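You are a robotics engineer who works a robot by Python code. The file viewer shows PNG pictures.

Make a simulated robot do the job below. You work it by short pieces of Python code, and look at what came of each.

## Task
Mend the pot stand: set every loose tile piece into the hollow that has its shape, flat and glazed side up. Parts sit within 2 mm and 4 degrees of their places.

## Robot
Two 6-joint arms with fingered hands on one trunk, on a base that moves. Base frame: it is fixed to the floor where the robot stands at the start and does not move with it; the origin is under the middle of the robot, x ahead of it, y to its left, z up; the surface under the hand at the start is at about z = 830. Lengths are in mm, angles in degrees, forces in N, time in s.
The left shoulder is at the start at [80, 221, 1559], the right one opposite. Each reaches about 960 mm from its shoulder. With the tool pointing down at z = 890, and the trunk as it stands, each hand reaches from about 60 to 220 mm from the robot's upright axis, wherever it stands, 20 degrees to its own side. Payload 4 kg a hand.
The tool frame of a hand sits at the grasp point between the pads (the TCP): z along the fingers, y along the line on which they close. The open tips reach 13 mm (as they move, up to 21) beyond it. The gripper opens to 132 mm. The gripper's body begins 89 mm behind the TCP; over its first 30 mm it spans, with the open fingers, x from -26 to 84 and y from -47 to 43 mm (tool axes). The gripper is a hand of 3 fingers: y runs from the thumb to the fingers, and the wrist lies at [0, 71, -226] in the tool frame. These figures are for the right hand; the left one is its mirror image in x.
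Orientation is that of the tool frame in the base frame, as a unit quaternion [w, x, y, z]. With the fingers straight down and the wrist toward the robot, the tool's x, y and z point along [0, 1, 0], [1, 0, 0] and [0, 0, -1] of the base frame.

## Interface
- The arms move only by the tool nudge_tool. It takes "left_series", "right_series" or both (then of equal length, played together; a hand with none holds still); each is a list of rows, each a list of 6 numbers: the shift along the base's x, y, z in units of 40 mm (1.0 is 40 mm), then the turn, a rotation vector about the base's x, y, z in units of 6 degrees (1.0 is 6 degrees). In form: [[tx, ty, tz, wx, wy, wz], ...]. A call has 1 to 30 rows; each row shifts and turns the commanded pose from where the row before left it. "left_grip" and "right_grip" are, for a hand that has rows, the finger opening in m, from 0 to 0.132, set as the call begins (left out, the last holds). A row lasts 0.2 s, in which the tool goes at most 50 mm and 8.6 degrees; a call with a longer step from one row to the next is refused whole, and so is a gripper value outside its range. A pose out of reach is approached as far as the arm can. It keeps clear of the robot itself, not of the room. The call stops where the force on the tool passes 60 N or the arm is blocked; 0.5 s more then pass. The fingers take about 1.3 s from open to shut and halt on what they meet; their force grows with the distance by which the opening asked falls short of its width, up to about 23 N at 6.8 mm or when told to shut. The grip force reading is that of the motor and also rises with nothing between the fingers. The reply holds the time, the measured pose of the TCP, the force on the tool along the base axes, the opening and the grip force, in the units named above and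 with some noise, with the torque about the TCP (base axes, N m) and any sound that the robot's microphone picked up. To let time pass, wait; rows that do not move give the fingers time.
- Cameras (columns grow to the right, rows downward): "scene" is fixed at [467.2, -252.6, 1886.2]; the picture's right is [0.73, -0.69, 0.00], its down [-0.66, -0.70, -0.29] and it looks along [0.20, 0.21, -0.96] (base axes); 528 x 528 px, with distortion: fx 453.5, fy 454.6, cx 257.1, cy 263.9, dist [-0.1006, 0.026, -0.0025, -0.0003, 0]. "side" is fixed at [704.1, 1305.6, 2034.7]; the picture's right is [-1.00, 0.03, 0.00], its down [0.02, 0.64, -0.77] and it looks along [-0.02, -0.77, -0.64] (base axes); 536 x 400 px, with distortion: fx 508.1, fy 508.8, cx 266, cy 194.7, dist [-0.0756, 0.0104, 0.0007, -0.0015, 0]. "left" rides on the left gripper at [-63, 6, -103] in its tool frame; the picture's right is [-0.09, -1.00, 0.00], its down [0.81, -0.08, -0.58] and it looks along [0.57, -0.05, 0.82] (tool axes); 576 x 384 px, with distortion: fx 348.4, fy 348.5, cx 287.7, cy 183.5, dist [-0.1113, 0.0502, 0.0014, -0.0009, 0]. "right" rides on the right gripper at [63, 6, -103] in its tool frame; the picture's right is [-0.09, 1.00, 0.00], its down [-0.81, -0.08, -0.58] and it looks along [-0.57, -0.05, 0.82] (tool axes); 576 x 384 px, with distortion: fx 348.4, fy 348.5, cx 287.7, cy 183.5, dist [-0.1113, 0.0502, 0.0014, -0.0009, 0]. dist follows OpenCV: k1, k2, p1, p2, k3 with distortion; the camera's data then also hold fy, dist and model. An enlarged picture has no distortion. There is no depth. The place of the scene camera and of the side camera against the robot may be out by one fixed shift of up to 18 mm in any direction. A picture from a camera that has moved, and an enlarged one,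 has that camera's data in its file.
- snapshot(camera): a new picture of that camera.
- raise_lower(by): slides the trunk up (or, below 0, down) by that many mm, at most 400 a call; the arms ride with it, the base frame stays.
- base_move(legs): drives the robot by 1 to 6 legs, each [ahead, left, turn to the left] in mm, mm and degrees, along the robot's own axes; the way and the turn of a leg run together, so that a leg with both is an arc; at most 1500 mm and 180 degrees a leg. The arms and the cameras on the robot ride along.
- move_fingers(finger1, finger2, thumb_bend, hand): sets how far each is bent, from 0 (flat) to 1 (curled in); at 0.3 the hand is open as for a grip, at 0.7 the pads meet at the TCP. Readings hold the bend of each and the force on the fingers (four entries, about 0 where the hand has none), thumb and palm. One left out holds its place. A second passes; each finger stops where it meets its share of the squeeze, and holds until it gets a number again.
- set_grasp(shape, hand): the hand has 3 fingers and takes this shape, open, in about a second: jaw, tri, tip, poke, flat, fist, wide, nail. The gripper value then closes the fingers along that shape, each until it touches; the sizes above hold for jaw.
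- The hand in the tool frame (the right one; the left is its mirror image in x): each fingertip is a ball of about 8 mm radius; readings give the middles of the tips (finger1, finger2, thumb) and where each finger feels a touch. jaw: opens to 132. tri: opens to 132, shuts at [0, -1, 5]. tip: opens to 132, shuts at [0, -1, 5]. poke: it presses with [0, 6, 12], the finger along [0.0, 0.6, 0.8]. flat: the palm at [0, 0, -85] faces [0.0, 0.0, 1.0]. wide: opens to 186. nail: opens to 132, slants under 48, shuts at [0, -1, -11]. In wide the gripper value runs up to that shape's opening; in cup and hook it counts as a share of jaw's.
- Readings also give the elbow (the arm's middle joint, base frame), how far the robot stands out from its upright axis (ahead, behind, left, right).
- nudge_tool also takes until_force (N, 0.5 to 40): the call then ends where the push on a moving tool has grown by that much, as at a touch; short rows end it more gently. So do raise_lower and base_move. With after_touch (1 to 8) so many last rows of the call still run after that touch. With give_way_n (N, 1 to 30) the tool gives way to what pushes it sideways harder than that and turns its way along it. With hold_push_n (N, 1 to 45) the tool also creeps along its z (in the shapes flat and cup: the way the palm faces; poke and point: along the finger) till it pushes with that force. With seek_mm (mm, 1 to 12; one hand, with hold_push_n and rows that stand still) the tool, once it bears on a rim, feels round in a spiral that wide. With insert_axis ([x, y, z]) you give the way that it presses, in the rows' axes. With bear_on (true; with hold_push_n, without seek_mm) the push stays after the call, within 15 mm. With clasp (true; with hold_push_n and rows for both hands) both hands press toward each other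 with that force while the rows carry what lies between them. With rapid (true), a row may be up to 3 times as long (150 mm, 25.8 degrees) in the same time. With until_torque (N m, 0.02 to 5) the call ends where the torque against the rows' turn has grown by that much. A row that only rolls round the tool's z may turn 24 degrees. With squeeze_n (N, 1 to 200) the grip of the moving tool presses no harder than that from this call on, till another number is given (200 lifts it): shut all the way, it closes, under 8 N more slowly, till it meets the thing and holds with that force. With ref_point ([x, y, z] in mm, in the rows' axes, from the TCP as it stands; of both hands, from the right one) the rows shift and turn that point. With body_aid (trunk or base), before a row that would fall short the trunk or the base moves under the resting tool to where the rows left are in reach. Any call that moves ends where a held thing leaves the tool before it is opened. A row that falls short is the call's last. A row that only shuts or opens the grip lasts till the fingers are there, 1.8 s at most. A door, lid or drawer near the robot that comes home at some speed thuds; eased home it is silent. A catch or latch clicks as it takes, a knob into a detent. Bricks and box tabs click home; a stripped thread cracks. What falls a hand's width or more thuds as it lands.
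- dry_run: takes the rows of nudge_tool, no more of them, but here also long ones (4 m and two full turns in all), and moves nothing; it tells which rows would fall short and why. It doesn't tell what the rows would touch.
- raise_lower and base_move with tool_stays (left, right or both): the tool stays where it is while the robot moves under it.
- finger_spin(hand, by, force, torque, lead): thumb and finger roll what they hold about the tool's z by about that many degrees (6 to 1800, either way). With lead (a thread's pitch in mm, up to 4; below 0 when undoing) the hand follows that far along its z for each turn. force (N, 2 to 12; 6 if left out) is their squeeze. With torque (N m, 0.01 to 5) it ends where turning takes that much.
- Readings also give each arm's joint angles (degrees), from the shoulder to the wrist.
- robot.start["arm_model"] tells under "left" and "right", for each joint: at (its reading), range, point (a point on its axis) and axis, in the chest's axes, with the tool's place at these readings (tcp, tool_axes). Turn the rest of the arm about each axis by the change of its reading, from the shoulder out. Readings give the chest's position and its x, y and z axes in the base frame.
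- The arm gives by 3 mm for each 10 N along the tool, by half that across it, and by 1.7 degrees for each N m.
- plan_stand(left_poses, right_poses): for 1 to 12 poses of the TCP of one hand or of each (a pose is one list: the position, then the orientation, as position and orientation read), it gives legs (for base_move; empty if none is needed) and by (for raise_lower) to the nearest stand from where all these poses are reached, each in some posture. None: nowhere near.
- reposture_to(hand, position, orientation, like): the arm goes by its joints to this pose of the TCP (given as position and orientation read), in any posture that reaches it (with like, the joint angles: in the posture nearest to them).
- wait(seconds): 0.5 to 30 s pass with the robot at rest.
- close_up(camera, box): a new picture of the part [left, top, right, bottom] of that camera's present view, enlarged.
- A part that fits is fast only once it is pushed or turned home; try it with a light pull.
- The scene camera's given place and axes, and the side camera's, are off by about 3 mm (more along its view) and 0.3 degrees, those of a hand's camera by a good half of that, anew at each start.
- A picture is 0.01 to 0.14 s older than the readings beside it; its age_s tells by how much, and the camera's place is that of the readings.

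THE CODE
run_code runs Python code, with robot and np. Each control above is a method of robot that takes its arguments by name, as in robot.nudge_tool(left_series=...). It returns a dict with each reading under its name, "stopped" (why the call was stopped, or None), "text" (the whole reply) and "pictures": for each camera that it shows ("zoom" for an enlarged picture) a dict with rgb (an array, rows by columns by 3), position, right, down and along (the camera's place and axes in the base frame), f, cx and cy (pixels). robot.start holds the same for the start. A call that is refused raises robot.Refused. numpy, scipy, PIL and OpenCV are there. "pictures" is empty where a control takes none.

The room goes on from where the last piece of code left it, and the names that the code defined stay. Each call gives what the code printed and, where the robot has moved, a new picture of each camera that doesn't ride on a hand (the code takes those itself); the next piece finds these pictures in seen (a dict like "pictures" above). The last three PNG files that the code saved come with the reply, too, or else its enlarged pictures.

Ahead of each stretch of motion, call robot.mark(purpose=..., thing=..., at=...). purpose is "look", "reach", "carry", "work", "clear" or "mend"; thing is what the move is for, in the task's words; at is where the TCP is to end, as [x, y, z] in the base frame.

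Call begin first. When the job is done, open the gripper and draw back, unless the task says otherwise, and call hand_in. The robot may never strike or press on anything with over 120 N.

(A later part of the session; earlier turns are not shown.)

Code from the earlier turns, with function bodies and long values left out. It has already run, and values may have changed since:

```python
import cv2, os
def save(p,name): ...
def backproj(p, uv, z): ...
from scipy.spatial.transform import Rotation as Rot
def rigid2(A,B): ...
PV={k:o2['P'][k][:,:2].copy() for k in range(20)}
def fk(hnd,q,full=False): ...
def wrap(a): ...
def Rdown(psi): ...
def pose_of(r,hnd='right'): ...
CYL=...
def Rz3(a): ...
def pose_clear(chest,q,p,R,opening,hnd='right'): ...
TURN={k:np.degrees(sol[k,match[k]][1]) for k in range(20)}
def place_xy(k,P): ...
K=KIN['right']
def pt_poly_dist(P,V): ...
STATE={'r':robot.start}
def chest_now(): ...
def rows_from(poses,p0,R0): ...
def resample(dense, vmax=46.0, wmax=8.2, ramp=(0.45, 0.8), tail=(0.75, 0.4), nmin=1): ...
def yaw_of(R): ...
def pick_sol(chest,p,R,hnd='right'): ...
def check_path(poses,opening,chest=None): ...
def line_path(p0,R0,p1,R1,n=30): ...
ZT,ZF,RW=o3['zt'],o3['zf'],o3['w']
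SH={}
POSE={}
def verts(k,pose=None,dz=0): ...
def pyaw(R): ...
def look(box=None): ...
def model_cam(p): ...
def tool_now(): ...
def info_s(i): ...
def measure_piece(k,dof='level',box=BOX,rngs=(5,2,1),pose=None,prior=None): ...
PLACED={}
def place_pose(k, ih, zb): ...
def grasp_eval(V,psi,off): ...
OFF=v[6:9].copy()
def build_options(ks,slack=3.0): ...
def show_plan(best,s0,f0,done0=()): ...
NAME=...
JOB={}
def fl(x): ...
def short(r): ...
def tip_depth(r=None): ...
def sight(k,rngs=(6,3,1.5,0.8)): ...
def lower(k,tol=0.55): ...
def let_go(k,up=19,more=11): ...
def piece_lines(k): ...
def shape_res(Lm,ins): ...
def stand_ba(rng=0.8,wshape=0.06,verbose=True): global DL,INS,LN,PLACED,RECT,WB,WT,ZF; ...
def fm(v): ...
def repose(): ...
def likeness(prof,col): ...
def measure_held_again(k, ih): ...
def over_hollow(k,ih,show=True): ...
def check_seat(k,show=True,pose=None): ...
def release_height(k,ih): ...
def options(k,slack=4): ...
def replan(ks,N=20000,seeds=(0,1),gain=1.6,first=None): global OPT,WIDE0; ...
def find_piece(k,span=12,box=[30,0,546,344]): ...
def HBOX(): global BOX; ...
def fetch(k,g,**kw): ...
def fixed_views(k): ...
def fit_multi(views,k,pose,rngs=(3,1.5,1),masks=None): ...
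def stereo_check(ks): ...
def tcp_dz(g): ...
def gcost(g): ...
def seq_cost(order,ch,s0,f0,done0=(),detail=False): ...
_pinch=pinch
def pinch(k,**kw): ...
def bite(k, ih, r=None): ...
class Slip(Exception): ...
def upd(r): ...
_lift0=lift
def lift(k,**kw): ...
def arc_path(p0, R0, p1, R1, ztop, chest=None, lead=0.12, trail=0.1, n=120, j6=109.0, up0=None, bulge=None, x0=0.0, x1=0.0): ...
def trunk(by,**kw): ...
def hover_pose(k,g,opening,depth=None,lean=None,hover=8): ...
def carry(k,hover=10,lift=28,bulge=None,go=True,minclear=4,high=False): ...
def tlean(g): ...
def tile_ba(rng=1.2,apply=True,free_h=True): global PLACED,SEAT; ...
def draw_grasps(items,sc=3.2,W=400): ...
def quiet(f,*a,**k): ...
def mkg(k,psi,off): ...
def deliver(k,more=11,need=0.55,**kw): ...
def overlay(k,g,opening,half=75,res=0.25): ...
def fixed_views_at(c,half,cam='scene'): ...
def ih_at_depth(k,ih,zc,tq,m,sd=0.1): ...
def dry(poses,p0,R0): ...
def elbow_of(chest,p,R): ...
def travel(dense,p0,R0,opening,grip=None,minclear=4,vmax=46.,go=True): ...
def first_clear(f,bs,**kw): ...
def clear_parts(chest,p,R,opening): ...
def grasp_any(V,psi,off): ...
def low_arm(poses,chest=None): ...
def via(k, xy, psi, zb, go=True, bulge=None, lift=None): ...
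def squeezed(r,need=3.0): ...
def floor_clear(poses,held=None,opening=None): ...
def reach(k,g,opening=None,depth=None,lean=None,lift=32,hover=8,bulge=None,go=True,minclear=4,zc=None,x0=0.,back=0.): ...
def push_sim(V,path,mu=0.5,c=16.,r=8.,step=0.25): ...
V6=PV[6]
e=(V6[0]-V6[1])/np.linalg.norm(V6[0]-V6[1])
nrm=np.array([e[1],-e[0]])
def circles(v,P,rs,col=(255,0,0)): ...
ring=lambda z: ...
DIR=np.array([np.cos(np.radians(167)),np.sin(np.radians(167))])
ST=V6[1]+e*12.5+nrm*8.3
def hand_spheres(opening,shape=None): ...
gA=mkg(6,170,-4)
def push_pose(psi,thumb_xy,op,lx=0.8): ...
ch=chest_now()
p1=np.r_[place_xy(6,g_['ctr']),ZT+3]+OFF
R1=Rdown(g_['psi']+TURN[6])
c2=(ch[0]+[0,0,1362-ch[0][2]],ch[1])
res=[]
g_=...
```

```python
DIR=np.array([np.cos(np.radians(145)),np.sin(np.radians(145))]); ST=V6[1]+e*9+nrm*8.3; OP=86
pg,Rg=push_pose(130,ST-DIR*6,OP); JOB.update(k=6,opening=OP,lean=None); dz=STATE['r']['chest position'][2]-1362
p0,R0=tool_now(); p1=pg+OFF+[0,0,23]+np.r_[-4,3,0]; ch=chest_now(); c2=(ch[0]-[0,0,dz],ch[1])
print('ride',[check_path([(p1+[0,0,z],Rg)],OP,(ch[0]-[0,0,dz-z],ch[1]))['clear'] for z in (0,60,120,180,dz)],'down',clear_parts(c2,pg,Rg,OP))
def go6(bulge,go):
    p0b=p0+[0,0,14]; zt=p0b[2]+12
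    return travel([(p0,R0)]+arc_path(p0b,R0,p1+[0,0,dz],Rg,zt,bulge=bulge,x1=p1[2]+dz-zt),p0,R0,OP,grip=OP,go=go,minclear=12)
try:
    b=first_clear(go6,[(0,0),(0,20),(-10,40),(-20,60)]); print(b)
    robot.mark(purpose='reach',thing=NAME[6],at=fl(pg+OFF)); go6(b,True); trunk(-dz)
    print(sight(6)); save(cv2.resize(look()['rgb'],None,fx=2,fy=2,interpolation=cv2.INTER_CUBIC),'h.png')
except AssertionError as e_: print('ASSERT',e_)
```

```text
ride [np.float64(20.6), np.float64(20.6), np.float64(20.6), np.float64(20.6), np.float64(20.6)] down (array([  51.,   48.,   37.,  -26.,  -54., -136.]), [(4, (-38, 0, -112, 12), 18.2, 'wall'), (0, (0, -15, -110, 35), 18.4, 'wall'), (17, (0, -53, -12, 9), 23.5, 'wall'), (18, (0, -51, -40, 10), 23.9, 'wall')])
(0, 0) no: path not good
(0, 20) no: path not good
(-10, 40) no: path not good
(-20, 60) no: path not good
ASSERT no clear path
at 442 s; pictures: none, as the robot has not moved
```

```python
try: go6((0,0),False)
except AssertionError as e_: print(e_)
p0b=p0+[0,0,14]; zt=p0b[2]+12; poses=resample([(p0,R0)]+arc_path(p0b,R0,p1+[0,0,dz],Rg,zt,x1=p1[2]+dz-zt),tail=(0.7,0.3))
for p_,R_ in poses[:8]+poses[8::4]:
    q_,m_=pick_sol(ch,p_,R_); print(np.round(p_),round(yaw_of(R_)),round(np.degrees(np.arccos(-R_[2,2]))),None if q_ is None else (np.round(m_),clear_parts(ch,p_,R_,OP)[1][0]))
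```

```text
path {'n': 26, 'unreach': 0, 'margins': array([ 35.,  73.,  43., 124.,   0.,  33.]), 'clear': np.float64(12.6), 'tilt': np.float64(16.8)} heights [19, 17, 21, 30, 37, 45, 53, 62, 72, 82, 94, 106, 117, 125, 133, 149, 157, 165, 174, 182, 191, 207, 216, 225, 231, 235]
path not good
[ 650. -259.  889.] -41 2 (array([ 35.,  83.,  56., 159.,   0., 167.]), (21, 'arm1', 196.3, 'other'))
[ 650. -259.  893.] -42 7 (array([ 35.,  78.,  65., 159.,   3., 166.]), (21, 'arm1', 221.5, 'other'))
[ 657. -259.  902.] -40 14 (array([ 36.,  73.,  72., 160.,   6., 168.]), (27, 'arm7', 230.8, 'other'))
[ 672. -259.  913.] -32 16 (array([ 38.,  74.,  70., 163.,   6., 171.]), (8, (12, 51, 10, 8), 221.5, 'other'))
[ 686. -259.  921.] -24 17 (array([ 40.,  75.,  70., 161.,   6., 165.]), (8, (12, 51, 10, 8), 209.7, 'other'))
[ 699. -259.  929.] -16 17 (array([ 42.,  76.,  70., 157.,   6., 158.]), (12, (-12, 51, 10, 8), 197.5, 'other'))
[ 711. -259.  937.] -8 16 (array([ 44.,  78.,  71., 153.,   6., 152.]), (12, (-12, 51, 10, 8), 184.8, 'other'))
[ 725. -259.  944.] 0 15 (array([ 45.,  80.,  72., 149.,   6., 145.]), (12, (-12, 51, 10, 8), 173.6, 'other'))
[ 738. -259.  952.] 8 13 (array([ 47.,  82.,  70., 145.,   6., 139.]), (12, (-12, 51, 10, 8), 163.8, 'other'))
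[ 797. -259.  986.] 35 1 (array([ 52.,  91.,  48., 131.,   8., 115.]), (28, 'arm8', 109.1, 'other'))
[ 855. -258. 1020.] 67 1 (array([ 55.,  89.,  50., 124.,  22.,  89.]), (4, (-38, 0, -112, 12), 86.1, 'other'))
[ 913. -258. 1054.] 98 1 (array([ 56.,  86.,  50., 127.,  39.,  63.]), (17, (0, -53, -12, 9), 29.5, 'other'))
[ 970. -258. 1087.] 128 1 (array([ 56.,  80.,  45., 138.,  54.,  35.]), (4, (-38, 0, -112, 12), 26.7, 'wall'))
at 442 s; pictures: none, as the robot has not moved
```

```python
q_,m_=pick_sol(ch,p0+[0,0,14],R0); q2=q_.copy(); q2[4]=-112; R0b=ch[1]@fk('right',q2)[1]
def go6(bulge,go):
    p0b=p0+[0,0,15]; zt=p0b[2]+12
    return travel([(p0,R0)]+arc_path(p0b,R0b,p1+[0,0,dz],Rg,zt,bulge=bulge,x1=p1[2]+dz-zt),p0,R0,OP,grip=OP,go=go,minclear=15)
try:
    b=first_clear(go6,[(0,20),(-10,40),(-20,60)]); print(b)
    robot.mark(purpose='reach',thing=NAME[6],at=fl(pg+OFF)); go6(b,True); trunk(-dz)
    print(sight(6)); save(cv2.resize(look()['rgb'],None,fx=2,fy=2,interpolation=cv2.INTER_CUBIC),'h.png')
except AssertionError as e_: print('ASSERT',e_)
```

```text
(0, 20)
 path {'n': 25, 'unreach': 0, 'margins': array([ 35.,  73.,  43., 125.,   1.,  33.]), 'clear': np.float64(19.0), 'tilt': np.float64(17.5)} heights [19, 18, 25, 34, 41, 49, 58, 67, 77, 87, 99, 112, 122, 130, 146, 155, 163, 172, 180, 191, 200, 215, 224, 231, 235]
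 t 448.0  p [ 975.5 -256.9 1091.2] yaw 130.0 [0.5 0.9] F [-0.3, -0.4, -0.6] w 86.0 ff [0.0, 0.0, 0.0] tips [[12.4, 52.1, 5.0], [-11.3, 51.3, 4.9], [-0.1, -51.9, 3.3]]  [] chest z 1585.2
 t 451.1  p [ 976.1 -255.7  868.7] yaw 130.1 [0.5 0.9] F [1.1, 0.6, -0.2] w 86.0 ff [0.0, 0.0, 0.1] tips [[12.4, 52.1, 5.0], [-11.3, 51.3, 4.9], [-0.1, -51.9, 3.3]]  [] chest z 1362.1
 piece moved by [ 0.9 -0.4 -0.7] -0.1 {'n': 79, 'nall': 79, 'rms': 0.051, 'edges': [24, 13, 38, 4]}
True
at 451 s; pictures: scene, side, sight.png, h.png
```

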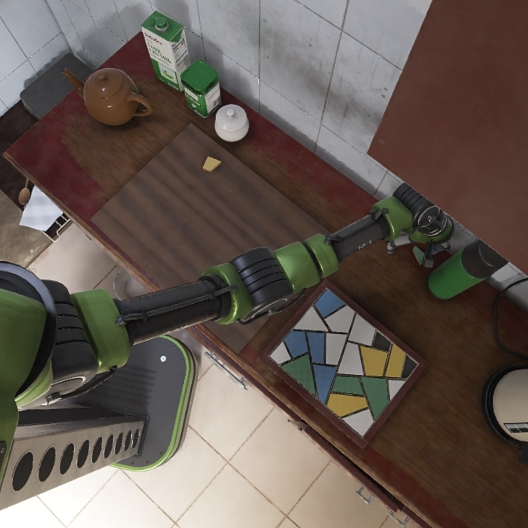

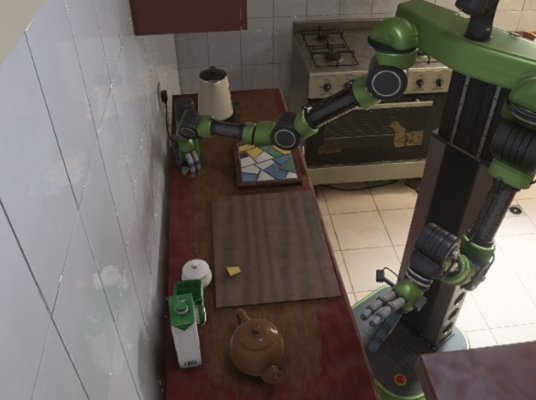

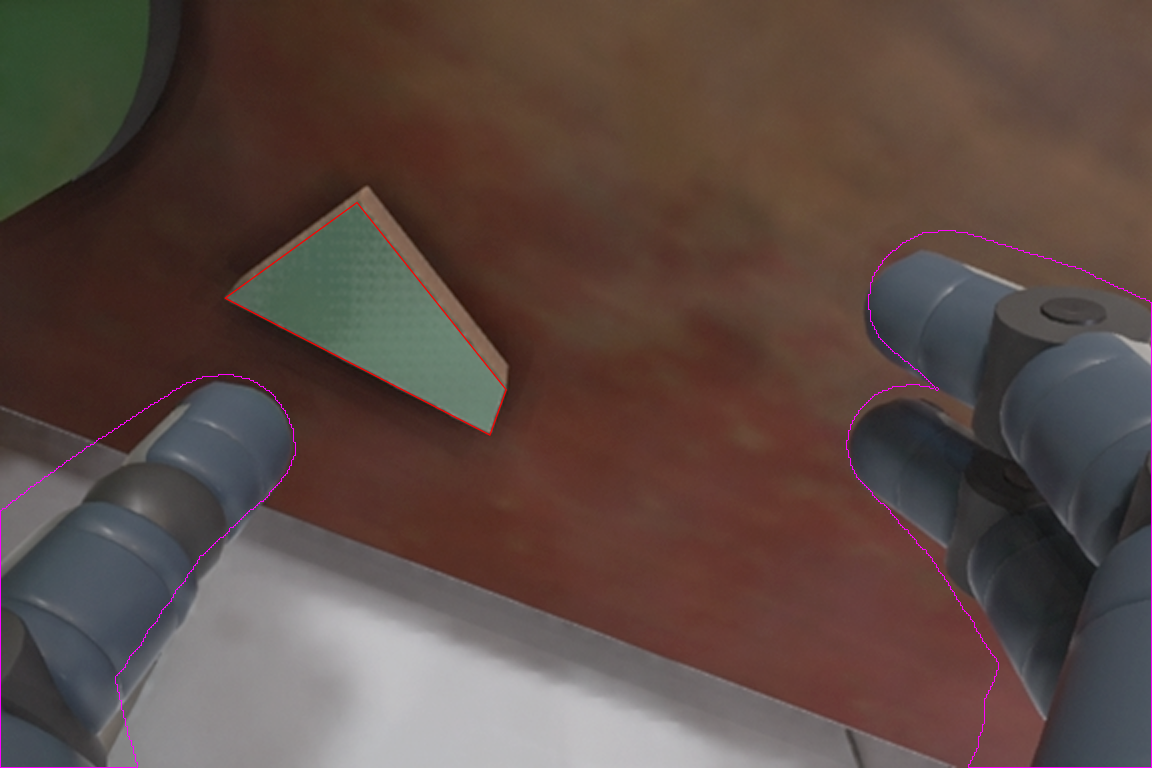

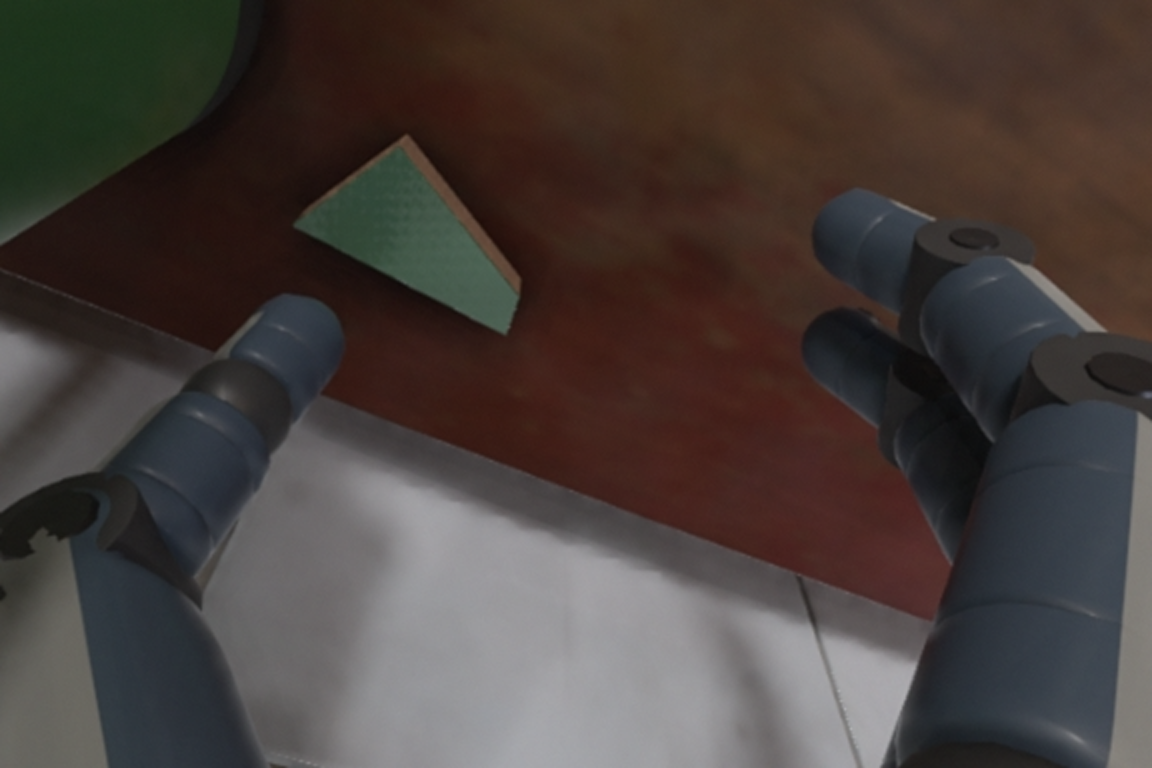

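```python
ps=JOB['ps']; pt,Rt=JOB['pt'],JOB['Rt']; dxy=ps[0][:2]-POSE[6][0][:2]
pg,Rg=push_pose(130,ST-DIR*6+dxy,OP); pg[2]+=ps[0][2]-838.1; dp=pg-pt; rv=np.degrees(Rot.from_matrix(Rg@Rt.T).as_rotvec()); d=dp[2]+3; print(np.round(dp,1))
rows=[fl(np.r_[dp[:2]*0.7/40,d*0.2/40,rv*0.7/6]),fl(np.r_[dp[:2]*0.3/40,d*0.25/40,rv*0.3/6]),[0,0,float(d*0.3/40),0,0,0],[0,0,float(d*0.25/40),0,0,0]]+[[0,0,-1.5/40,0,0,0]]*4
r=upd(robot.nudge_tool(right_series=rows,until_force=2.5)); short(r)
if abs(pose_of(r)[0][2]-844.7)<2.5:
    dd=np.r_[DIR*58,0]; robot.mark(purpose='work',thing=NAME[6],at=fl(pose_of(r)[0]+dd))
    r=upd(robot.nudge_tool(right_series=[fl(np.r_[dd*f/40,0,0,0]) for f in (0.06,0.11,0.14,0.14,0.14,0.14,0.13,0.09,0.05)],hold_push_n=1.0)); short(r)
    pic=look(); save(cv2.resize(pic['rgb'],None,fx=2,fy=2,interpolation=cv2.INTER_CUBIC),'h.png')
```

```text
[  7.   -5.6 -25.1]
 t 453.6 STOP stopped in row 8 (right hand): the force on the tool changed by as muc p [ 982.9 -262.1  844.7] yaw 129.9 [0.9 0.6] F [-0.1, -0.3, 1.1] w 86.1 ff [0.1, 0.0, 0.7] tips [[12.4, 52.1, 5.0], [-11.3, 51.3, 4.9], [-0.1, -51.9, 3.3]] [None, None, [2.6, -57.5, 13.6]] [] chest z 1362.3
 t 455.9  p [ 935.8 -228.2  843.9] yaw 130.0 [0.9 0.5] F [0.1, -0.9, 0.3] w 86.2 ff [0.0, 0.0, 0.9] tips [[12.4, 52.1, 5.0], [-11.3, 51.3, 4.9], [-0.1, -51.9, 3.3]] [None, None, [2.0, -57.4, 13.2]] [] chest z 1361.8
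at 456 s; pictures: scene, side, h.png
```

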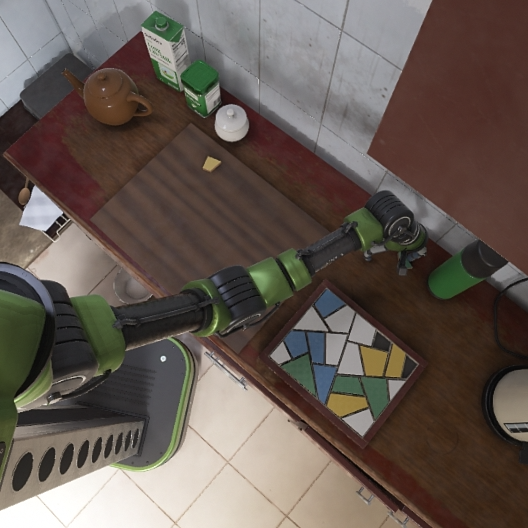

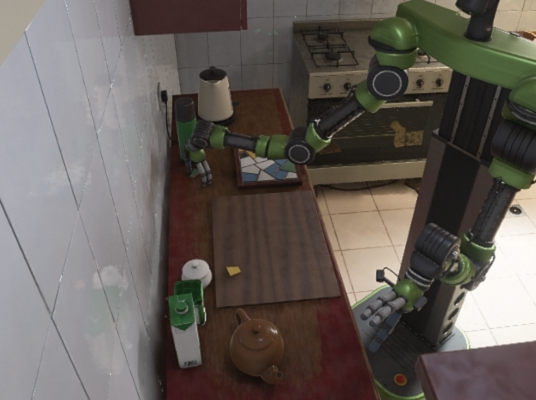

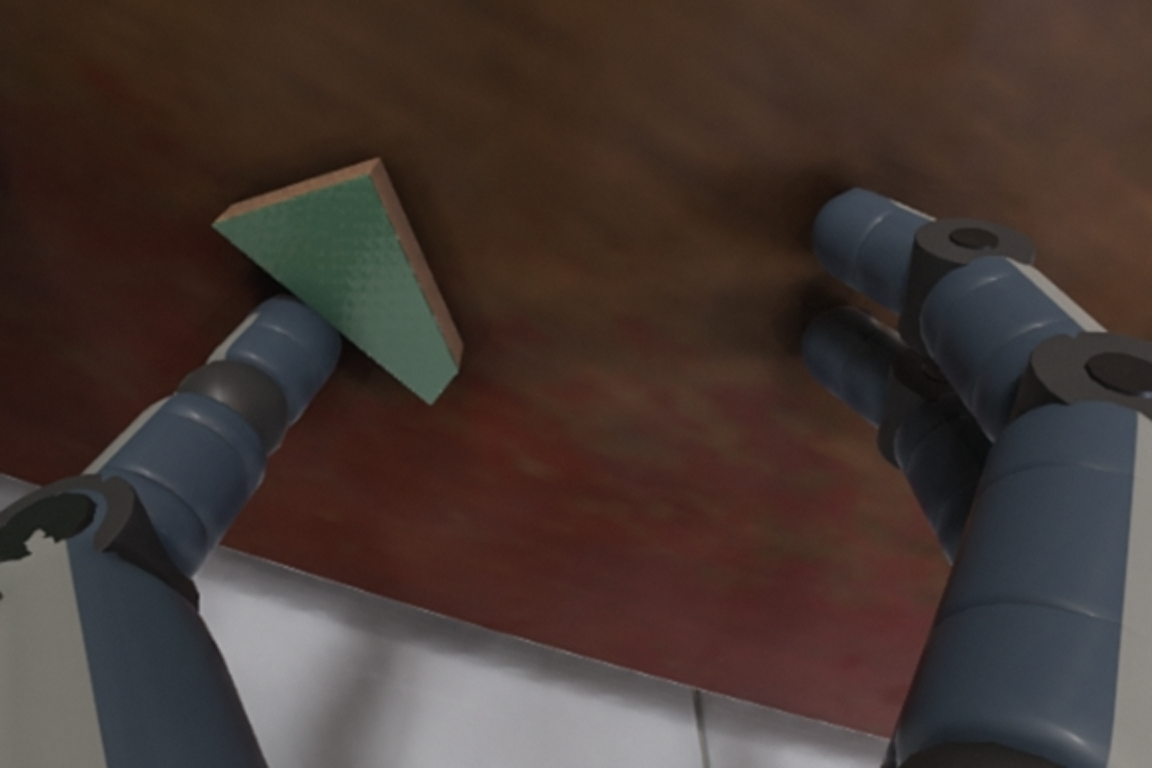

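```python
q=model_cam(pic); Cn=np.array([backproj(q,np.array(uv)/2,838.1).ravel() for uv in ((431,404),(213,225),(370,174),(457,372))])
best=min([(rigid2(SH[6],np.roll(Cn[::s,:2],j,0)),s,j) for s in (1,-1) for j in range(4)],key=lambda a:a[0][2]); th,t,er=best[0]
q,m,ps,info=measure_piece(6,'level',pose=(np.r_[t,838.1],Rz3(np.degrees(th))),box=[63,0,513,300],rngs=(3,1.5,0.8)); print(np.round(ps[0],1),wrap(pyaw(ps[1])-pyaw(POSE[6][1])),info_s(info))
rot6=wrap(pyaw(ps[1])-pyaw(POSE[6][1])); PS6=ps; W6=verts(6,ps)[:,:2]; ch=chest_now()
for dpsi in (0,-2,-4):
    g_=grasp_eval(W6,170+rot6+dpsi,-5.5); pg=np.r_[g_['ctr'],828]; Rg=Rdown(g_['psi']); q_,m_=pick_sol(ch,pg,Rg); print(round(g_['psi']),np.round(g_['ang']),round(g_['margin'],1),None if q_ is None else (np.round(m_),clear_parts(ch,pg,Rg,34)))
```

```text
[ 949.2 -262.1  837.7] -17.211311366743246 {'n': 85, 'nall': 85, 'rms': 0.037, 'edges': [17, 26, 38, 4]}
153 [-12. -12. -12.] 7.6 (array([ 53.,  87.,  51., 157.,  64.,   3.]), (array([  54.,   37.,   53.,   -7.,  -51., -169.]), [(2, (72, 6, -110, 17), 22.3, 'other'), (18, (0, -60, -47, 14), 25.5, 'wall'), (0, (0, -15, -110, 35), 29.4, 'other'), (3, (45, 3, -108, 9), 36.9, 'other')]))
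151 [-10. -10. -14.] 7.8 (array([ 53.,  87.,  51., 155.,  64.,   6.]), (array([  54.,   37.,   53.,   -9.,  -51., -166.]), [(2, (72, 6, -110, 17), 24.7, 'other'), (18, (0, -60, -47, 14), 26.6, 'wall'), (0, (0, -15, -110, 35), 28.9, 'other'), (3, (45, 3, -108, 9), 38.2, 'other')]))
149 [ -8.  -8. -16.] 7.3 (array([ 53.,  86.,  51., 153.,  63.,   9.]), (array([  54.,   38.,   53.,  -11.,  -52., -163.]), [(2, (72, 6, -110, 17), 27.1, 'other'), (18, (0, -60, -47, 14), 27.7, 'wall'), (0, (0, -15, -110, 35), 28.4, 'other'), (7, (0, -28, -135, 18), 38.2, 'other')]))
at 456 s; pictures: 925_zoom.png
```

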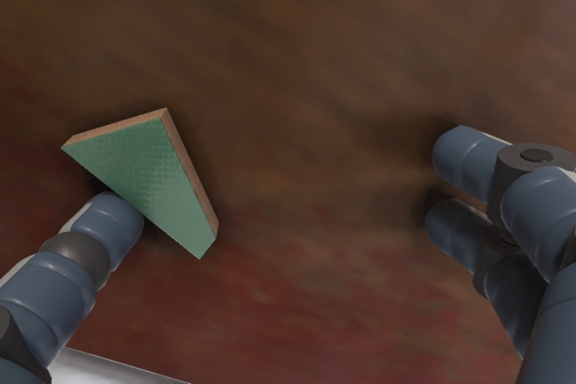

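```python
import inspect
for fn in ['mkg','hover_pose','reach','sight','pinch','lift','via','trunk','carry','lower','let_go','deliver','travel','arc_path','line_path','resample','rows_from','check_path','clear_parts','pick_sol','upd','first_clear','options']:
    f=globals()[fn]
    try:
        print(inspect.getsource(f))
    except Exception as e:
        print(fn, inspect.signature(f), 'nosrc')
print(tool_now(), chest_now())
print(PS6, POSE[6], TURN[6], JOB)
```

```text
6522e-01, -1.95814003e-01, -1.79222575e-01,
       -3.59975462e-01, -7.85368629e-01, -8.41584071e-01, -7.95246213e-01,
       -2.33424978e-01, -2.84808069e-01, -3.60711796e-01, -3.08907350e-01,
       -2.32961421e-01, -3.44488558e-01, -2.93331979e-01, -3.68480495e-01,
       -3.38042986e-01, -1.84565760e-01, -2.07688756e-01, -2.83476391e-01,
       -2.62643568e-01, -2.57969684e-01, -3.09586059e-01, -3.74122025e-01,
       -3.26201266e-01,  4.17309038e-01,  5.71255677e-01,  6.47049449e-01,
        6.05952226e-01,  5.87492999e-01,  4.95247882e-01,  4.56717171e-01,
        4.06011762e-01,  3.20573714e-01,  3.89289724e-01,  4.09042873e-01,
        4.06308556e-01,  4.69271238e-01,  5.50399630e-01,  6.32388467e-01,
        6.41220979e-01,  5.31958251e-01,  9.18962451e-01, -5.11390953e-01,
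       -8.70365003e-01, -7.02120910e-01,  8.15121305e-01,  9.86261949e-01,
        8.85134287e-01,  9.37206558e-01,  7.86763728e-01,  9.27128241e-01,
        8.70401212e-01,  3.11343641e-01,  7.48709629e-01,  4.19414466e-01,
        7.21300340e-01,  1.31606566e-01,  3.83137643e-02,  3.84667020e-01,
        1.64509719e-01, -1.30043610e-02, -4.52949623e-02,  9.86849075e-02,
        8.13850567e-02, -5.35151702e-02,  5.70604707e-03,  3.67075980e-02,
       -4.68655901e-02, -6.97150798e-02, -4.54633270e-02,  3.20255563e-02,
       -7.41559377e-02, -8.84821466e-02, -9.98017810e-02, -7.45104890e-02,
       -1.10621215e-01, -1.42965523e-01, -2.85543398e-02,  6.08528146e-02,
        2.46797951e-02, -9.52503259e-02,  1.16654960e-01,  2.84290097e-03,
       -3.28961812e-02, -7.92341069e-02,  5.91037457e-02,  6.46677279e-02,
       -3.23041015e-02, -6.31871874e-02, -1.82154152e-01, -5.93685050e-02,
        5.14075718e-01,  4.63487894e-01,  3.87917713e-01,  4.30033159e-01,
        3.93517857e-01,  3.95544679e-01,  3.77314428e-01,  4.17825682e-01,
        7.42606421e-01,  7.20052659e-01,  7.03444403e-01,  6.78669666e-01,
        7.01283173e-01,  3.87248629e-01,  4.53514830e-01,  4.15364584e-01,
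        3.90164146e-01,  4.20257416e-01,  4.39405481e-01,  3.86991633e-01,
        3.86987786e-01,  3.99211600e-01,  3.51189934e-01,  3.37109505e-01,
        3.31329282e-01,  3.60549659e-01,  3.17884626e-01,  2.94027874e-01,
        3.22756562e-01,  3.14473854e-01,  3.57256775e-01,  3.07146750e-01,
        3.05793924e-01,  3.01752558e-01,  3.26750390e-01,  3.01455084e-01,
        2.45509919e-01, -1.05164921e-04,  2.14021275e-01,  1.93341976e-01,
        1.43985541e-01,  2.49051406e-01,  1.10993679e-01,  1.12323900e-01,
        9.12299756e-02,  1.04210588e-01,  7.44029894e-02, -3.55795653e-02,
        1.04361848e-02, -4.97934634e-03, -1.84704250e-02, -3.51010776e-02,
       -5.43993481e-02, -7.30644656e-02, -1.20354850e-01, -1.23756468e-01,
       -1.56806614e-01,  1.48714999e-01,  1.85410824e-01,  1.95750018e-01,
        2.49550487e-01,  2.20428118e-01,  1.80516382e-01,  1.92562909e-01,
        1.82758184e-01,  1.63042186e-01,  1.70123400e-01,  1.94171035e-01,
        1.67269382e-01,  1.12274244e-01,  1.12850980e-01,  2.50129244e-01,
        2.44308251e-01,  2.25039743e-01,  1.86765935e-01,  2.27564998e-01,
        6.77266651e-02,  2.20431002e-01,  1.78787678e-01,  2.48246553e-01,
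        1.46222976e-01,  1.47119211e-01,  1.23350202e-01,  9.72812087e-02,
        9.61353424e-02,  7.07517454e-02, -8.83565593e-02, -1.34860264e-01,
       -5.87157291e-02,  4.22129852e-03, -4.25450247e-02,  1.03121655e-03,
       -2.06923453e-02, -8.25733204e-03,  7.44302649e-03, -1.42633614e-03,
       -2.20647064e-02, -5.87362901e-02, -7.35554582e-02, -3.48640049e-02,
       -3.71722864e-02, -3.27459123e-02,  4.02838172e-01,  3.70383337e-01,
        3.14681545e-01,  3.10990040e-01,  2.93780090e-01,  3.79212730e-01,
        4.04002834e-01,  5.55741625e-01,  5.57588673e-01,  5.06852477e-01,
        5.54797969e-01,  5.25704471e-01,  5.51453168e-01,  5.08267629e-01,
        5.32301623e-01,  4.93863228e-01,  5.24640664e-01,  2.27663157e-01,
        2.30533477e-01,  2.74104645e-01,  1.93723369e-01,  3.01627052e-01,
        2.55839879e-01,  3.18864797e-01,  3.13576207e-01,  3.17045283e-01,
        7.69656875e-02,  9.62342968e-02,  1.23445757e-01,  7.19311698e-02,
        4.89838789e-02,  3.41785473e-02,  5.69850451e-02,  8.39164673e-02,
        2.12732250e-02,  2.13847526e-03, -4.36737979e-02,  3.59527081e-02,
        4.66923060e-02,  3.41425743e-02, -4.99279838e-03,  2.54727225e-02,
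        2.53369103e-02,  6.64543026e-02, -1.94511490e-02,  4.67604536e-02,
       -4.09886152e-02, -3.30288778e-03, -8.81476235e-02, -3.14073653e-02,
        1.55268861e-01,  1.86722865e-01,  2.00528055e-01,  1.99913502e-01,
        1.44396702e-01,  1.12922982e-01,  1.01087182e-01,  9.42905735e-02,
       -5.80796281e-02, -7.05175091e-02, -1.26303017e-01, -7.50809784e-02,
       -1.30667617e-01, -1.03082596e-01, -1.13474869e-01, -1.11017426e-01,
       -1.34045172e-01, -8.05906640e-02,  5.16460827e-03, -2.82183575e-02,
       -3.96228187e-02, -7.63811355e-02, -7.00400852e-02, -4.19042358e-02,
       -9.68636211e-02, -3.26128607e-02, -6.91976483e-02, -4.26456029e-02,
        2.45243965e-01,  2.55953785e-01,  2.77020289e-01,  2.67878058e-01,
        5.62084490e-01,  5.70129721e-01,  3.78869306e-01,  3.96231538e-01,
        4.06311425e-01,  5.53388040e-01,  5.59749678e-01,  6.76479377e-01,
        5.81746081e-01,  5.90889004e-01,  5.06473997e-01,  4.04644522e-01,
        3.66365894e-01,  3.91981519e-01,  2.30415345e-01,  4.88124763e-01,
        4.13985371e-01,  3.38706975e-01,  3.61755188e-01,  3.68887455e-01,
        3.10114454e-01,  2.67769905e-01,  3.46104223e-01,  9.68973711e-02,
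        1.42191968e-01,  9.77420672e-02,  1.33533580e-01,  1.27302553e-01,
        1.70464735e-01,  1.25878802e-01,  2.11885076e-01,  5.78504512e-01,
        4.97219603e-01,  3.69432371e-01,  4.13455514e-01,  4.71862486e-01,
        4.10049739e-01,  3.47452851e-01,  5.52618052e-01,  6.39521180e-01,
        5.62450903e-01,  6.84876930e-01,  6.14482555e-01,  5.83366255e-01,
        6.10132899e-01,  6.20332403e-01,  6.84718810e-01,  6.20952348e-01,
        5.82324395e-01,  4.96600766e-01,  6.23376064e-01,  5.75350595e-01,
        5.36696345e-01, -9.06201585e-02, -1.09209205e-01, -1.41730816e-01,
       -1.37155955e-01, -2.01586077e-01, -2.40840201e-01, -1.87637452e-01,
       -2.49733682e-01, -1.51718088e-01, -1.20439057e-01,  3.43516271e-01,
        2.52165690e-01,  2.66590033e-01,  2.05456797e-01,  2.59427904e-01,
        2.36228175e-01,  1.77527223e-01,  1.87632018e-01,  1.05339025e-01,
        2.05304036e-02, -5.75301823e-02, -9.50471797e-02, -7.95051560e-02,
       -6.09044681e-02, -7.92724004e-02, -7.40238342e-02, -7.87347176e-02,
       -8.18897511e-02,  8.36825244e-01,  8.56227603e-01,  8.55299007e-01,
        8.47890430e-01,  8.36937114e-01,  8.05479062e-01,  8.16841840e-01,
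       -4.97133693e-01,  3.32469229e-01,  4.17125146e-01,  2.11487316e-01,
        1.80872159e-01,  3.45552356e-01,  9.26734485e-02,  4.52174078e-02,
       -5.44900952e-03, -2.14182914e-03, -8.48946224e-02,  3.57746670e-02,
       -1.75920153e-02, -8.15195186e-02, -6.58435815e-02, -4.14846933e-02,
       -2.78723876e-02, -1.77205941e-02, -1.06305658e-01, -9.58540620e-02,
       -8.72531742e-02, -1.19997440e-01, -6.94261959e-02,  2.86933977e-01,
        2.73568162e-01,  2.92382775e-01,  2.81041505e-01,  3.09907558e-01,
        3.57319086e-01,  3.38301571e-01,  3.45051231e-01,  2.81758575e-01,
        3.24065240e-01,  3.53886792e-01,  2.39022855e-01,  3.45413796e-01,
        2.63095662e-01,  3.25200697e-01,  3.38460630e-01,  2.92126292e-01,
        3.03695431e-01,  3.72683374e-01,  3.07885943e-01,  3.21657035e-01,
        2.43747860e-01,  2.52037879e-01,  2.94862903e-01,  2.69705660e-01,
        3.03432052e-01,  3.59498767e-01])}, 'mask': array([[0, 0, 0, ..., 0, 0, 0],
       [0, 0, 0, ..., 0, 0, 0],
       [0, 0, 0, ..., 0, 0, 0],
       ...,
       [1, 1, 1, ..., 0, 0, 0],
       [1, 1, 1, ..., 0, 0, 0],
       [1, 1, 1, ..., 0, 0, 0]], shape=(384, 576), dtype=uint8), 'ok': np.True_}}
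at 456 s; pictures: none, as the robot has not moved
```

```python
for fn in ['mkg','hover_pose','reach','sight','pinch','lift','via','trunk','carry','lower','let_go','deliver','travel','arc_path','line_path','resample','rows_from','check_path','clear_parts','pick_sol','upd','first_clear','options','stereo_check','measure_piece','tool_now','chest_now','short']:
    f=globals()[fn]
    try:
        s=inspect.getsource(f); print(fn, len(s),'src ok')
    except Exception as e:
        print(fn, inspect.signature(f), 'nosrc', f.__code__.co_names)
print(tool_now(), chest_now())
print(PS6[0], PS6[1], POSE[6], TURN[6], list(JOB.keys()))
```

```text
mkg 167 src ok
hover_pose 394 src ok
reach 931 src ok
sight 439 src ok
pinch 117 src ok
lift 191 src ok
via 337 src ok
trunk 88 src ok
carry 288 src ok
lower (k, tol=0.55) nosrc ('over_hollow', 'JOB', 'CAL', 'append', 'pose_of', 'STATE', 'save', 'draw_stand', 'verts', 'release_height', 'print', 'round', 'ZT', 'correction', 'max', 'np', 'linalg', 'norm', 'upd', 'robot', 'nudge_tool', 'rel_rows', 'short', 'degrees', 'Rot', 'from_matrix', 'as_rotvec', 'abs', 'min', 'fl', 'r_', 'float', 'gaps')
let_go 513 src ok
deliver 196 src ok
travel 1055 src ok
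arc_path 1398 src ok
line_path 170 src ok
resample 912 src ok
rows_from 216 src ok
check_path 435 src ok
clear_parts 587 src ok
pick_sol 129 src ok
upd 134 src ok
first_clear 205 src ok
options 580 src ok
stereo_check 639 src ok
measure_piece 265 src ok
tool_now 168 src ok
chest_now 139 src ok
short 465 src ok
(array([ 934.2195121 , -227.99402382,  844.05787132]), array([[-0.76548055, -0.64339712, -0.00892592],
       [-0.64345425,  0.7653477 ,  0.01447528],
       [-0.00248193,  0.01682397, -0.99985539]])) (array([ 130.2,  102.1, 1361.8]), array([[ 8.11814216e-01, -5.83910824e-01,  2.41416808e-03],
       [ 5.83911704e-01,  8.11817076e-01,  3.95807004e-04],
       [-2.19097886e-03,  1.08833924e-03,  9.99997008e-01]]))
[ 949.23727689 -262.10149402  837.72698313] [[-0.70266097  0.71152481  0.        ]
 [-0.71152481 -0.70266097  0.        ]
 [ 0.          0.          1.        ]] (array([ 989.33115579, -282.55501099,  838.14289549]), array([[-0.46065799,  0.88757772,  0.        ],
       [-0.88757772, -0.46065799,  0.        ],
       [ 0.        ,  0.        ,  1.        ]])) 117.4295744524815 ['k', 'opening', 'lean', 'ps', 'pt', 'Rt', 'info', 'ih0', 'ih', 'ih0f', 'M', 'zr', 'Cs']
at 456 s; pictures: none, as the robot has not moved
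```

```python
POSE[6]=(np.r_[PS6[0][:2],838.1],Rz3(pyaw(PS6[1]))); PV[6]=verts(6)[:,:2]
print(np.round(PV[6],1))
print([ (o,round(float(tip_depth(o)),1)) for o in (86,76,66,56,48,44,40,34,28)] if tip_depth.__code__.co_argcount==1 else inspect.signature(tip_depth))
for psi in (150,151,152):
    g=mkg(6,psi,-5.5)
    hp=hover_pose(6,g,34,-1.2,None)
    print([np.round(h,2) if hasattr(h,'shape') else h for h in hp])
print(STATE['r']['right_fingertips'], STATE['r']['right_gripper_width'])
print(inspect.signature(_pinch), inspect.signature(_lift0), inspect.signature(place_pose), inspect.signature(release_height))
```

```text
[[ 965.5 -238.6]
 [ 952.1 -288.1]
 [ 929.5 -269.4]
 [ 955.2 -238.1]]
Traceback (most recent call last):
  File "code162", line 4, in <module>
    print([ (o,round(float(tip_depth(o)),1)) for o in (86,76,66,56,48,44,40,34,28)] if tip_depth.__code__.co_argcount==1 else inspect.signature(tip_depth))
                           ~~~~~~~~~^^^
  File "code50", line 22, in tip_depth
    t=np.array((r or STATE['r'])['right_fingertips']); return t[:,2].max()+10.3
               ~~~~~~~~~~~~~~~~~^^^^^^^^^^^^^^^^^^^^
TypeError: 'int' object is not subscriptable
at 456 s; pictures: none, as the robot has not moved
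```

```python
for psi in (150,151,152):
    g=mkg(6,psi,-5.5)
    hp=hover_pose(6,g,34,-1.2,None)
    print([np.round(h,2) if hasattr(h,'shape') else h for h in hp])
print(STATE['r']['right_fingertips'], STATE['r']['right_gripper_width'], tip_depth())
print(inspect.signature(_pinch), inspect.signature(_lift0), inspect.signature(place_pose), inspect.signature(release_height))
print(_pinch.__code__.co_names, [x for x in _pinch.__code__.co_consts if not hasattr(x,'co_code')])
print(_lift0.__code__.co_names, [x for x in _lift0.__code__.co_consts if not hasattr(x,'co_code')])
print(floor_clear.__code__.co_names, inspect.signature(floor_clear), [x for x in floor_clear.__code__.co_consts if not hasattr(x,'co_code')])
```

```text
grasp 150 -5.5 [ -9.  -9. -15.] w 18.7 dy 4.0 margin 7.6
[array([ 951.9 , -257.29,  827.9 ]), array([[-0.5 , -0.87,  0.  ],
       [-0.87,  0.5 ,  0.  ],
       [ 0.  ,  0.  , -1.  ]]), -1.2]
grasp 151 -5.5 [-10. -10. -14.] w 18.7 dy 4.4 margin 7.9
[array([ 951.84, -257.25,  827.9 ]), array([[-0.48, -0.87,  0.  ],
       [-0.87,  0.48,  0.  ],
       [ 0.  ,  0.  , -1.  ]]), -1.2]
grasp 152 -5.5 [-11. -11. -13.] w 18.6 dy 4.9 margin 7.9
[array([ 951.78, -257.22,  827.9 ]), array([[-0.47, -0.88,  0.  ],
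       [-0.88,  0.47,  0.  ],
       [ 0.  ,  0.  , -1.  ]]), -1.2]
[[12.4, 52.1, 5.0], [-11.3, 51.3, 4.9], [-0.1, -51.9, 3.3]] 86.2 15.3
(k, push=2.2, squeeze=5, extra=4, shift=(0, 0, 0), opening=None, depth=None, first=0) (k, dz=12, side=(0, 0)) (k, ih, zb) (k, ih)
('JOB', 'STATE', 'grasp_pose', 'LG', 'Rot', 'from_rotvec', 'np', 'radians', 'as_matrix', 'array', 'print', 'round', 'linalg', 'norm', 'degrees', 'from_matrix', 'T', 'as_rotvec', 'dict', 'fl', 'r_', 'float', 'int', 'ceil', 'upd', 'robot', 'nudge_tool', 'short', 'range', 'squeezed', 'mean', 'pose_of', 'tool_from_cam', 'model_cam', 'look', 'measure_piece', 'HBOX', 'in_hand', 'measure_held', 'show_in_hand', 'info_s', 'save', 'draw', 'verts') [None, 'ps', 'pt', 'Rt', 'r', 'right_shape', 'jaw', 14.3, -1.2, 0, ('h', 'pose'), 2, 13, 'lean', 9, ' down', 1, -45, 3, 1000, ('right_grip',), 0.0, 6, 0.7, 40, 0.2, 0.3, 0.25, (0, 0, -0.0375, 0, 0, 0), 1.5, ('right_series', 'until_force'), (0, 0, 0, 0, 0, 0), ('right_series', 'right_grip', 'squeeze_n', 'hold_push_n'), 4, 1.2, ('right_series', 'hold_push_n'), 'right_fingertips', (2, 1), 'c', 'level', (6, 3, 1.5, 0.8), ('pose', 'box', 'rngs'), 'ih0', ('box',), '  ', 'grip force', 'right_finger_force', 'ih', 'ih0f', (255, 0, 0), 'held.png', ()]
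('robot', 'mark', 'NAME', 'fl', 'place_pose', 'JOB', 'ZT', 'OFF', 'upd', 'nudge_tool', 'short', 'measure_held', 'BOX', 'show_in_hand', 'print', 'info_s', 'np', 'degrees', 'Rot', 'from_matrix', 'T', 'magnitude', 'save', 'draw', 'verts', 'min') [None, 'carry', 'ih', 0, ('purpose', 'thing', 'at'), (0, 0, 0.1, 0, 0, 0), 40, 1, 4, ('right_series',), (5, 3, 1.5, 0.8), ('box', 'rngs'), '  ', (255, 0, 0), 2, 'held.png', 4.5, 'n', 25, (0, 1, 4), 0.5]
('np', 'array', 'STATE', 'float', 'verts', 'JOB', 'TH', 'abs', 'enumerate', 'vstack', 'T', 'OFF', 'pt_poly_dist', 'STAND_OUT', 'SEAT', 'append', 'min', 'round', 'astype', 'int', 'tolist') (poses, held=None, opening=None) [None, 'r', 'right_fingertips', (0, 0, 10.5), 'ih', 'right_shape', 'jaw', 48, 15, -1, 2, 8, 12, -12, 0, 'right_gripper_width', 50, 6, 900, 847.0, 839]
at 456 s; pictures: none, as the robot has not moved
```

```python
g6=mkg(6,151,-5.5)
pg,Rg,dep=hover_pose(6,g6,34,-1.2,None)
ph=pg+OFF+np.array([0,0,17.0])
p0,R0=tool_now(); ch=chest_now()
pu=p0+np.array([0,0,21.0])-2*R0[:,1]
print(ph,pu)
pa=np.r_[ph[:2],pu[2]]
dense=line_path(pu,R0,pa,Rg,n=20)+line_path(pa,Rg,ph,Rg,n=10)[1:]
print(check_path(dense,60))
print(check_path(dense[-10:],34))
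for p,R in dense[::7]:
    print(np.round(p), clear_parts(ch,p,R,60))
print(pick_sol(ch,pg+OFF,Rg))
```

```text
grasp 151 -5.5 [-10. -10. -14.] w 18.7 dy 4.4 margin 7.9
[ 953.06040283 -257.21850458  845.68652269] [ 935.50630635 -229.52471921  865.02422339]
{'n': 29, 'unreach': 0, 'margins': array([ 53.,  87.,  54., 140.,  48.,   5.]), 'clear': np.float64(23.5), 'tilt': np.float64(1.0)}
{'n': 10, 'unreach': 0, 'margins': array([ 53.,  87.,  54., 155.,  57.,   5.]), 'clear': np.float64(23.5), 'tilt': np.float64(0.0)}
[ 936. -230.  865.] (array([  50.,   35.,   64.,  -24.,  -67., -141.]), [(0, (0, -15, -110, 35), 53.6, 'other'), (18, (0, -43, -40, 10), 54.8, 'other'), (17, (0, -42, -12, 9), 57.7, 'other'), (4, (-38, 0, -112, 12), 58.4, 'wall')])
[ 942. -240.  865.] (array([  51.,   36.,   63.,  -19.,  -63., -150.]), [(0, (0, -15, -110, 35), 44.1, 'other'), (18, (0, -43, -40, 10), 48.4, 'other'), (17, (0, -42, -12, 9), 50.8, 'other'), (7, (0, -28, -135, 18), 50.8, 'other')])
[ 948. -250.  865.] (array([  53.,   37.,   61.,  -13.,  -60., -160.]), [(0, (0, -15, -110, 35), 35.0, 'other'), (2, (72, 6, -110, 17), 38.2, 'other'), (18, (0, -43, -40, 10), 43.6, 'other'), (7, (0, -28, -135, 18), 43.8, 'other')])
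[ 953. -257.  861.] (array([  54.,   37.,   59.,   -8.,  -57., -167.]), [(2, (72, 6, -110, 17), 23.5, 'other'), (0, (0, -15, -110, 35), 28.8, 'other'), (3, (45, 3, -108, 9), 37.4, 'other'), (7, (0, -28, -135, 18), 39.3, 'other')])
[ 953. -257.  846.] (array([  54.,   37.,   56.,   -9.,  -54., -167.]), [(2, (72, 6, -110, 17), 23.5, 'other'), (0, (0, -15, -110, 35), 28.8, 'other'), (3, (45, 3, -108, 9), 37.4, 'other'), (7, (0, -28, -135, 18), 39.3, 'other')])
(array([  54.00497427,   37.70951198,   52.81453345,   -8.90569842,
        -51.34929515, -166.21746053]), array([ 52.99502573,  86.29048802,  50.81453345, 155.09430158,
        63.65070485,   5.78253947]))
at 456 s; pictures: none, as the robot has not moved
```

```python
JOB.clear(); JOB.update(k=6,opening=34,lean=None)
robot.mark(purpose='reach',thing=NAME[6],at=fl(pg+OFF))
d=(pu-p0)/40
r=upd(robot.nudge_tool(right_series=[fl(np.r_[d*np.array([0.8,0.8,0.35]),0,0,0]),fl(np.r_[d*np.array([0.2,0.2,0.65]),0,0,0])])); short(r)
p1,R1=tool_now()
pa=np.r_[ph[:2],p1[2]]
poses=line_path(p1,R1,pa,Rg,n=6)[1:]
fr=[0.12,0.35,0.62,0.86,1.0]
Rd=Rot.from_matrix(Rg@R1.T).as_rotvec()
poses=[(p1+(pa-p1)*f, Rot.from_rotvec(Rd*f).as_matrix()@R1) for f in fr]
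poses+=[(pa+(ph-pa)*0.55,Rg),(ph,Rg)]
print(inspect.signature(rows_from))
rows=rows_from(p1,R1,poses) if rows_from.__code__.co_varnames[0]!='poses' else rows_from(poses,p1,R1)
print(np.round(rows,2))
```

```text
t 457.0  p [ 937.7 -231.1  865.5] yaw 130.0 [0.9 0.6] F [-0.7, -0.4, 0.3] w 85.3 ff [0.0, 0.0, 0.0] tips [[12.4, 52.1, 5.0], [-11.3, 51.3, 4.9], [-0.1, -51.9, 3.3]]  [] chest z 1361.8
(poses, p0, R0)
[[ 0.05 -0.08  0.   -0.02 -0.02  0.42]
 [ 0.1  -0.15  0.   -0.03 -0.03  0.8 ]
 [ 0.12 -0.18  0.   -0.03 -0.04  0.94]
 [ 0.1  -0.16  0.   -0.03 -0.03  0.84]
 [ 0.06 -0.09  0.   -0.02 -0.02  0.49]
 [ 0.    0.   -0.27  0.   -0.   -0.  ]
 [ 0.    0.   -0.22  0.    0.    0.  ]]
at 457 s; pictures: scene, side
```

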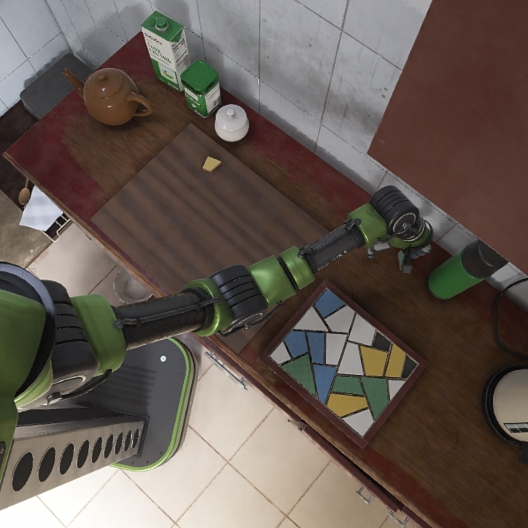

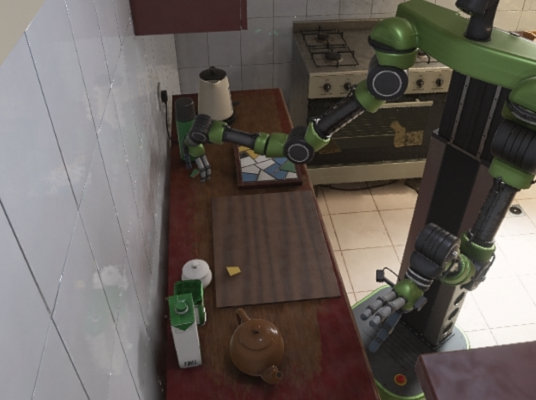

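```python
r=upd(robot.nudge_tool(right_series=rows,right_grip=0.034)); short(r)
print(sight(6))
```

```text
t 459.7  p [ 954.4 -257.   845.6] yaw 150.8 [ 0.1 -0.2] F [-0.1, 0.1, -0.7] w 35.5 ff [0.0, 0.0, 0.0] tips [[12.1, 25.7, -10.7], [-12.3, 26.0, -9.9], [-0.1, -26.2, -12.1]]  [] chest z 1361.8
 piece moved by [-0.4 -0.2 -0.7] 0.0 {'n': 73, 'nall': 73, 'rms': 0.054, 'edges': [24, 26, 19, 4]}
True
at 460 s; pictures: scene, side, sight.png
```

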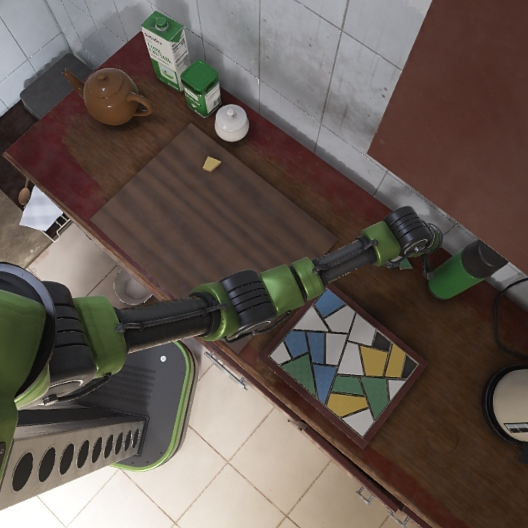

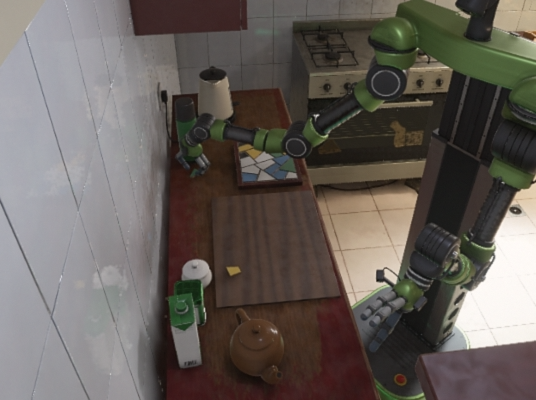

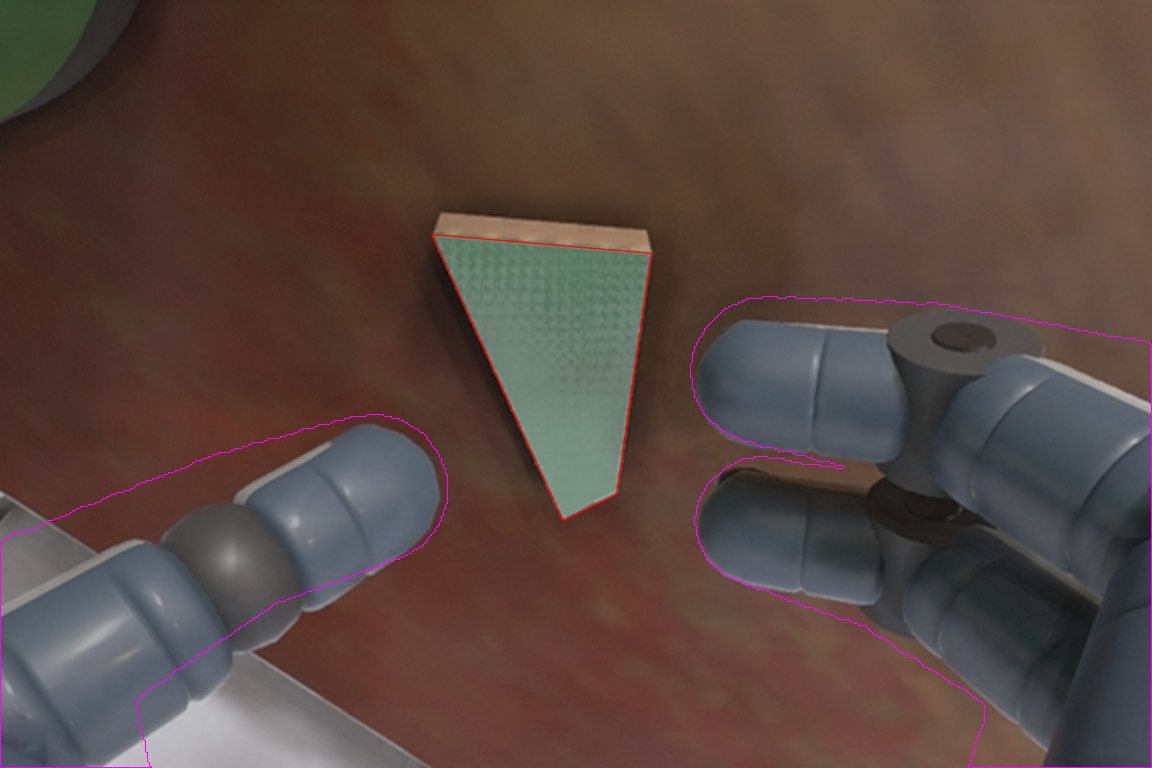

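```python
print(pinch(6,shift=tuple(Rg[:,1]*1.0),push=3))
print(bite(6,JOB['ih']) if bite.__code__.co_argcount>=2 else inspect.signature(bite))
```

```text
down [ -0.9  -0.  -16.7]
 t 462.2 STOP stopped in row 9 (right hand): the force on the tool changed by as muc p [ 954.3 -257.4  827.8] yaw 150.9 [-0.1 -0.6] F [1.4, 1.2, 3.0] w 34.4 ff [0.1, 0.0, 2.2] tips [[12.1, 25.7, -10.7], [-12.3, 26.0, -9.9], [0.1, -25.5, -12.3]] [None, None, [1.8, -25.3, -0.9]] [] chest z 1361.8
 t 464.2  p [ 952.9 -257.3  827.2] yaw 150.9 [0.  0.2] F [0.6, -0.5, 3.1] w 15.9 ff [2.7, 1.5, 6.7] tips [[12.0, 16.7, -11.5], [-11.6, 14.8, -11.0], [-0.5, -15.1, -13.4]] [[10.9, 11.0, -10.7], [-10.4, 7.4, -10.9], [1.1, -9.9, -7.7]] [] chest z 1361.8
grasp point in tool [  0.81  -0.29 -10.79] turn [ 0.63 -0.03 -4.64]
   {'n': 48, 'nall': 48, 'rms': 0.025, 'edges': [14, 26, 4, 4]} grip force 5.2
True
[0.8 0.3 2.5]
at 464 s; pictures: scene, side, held.png
```

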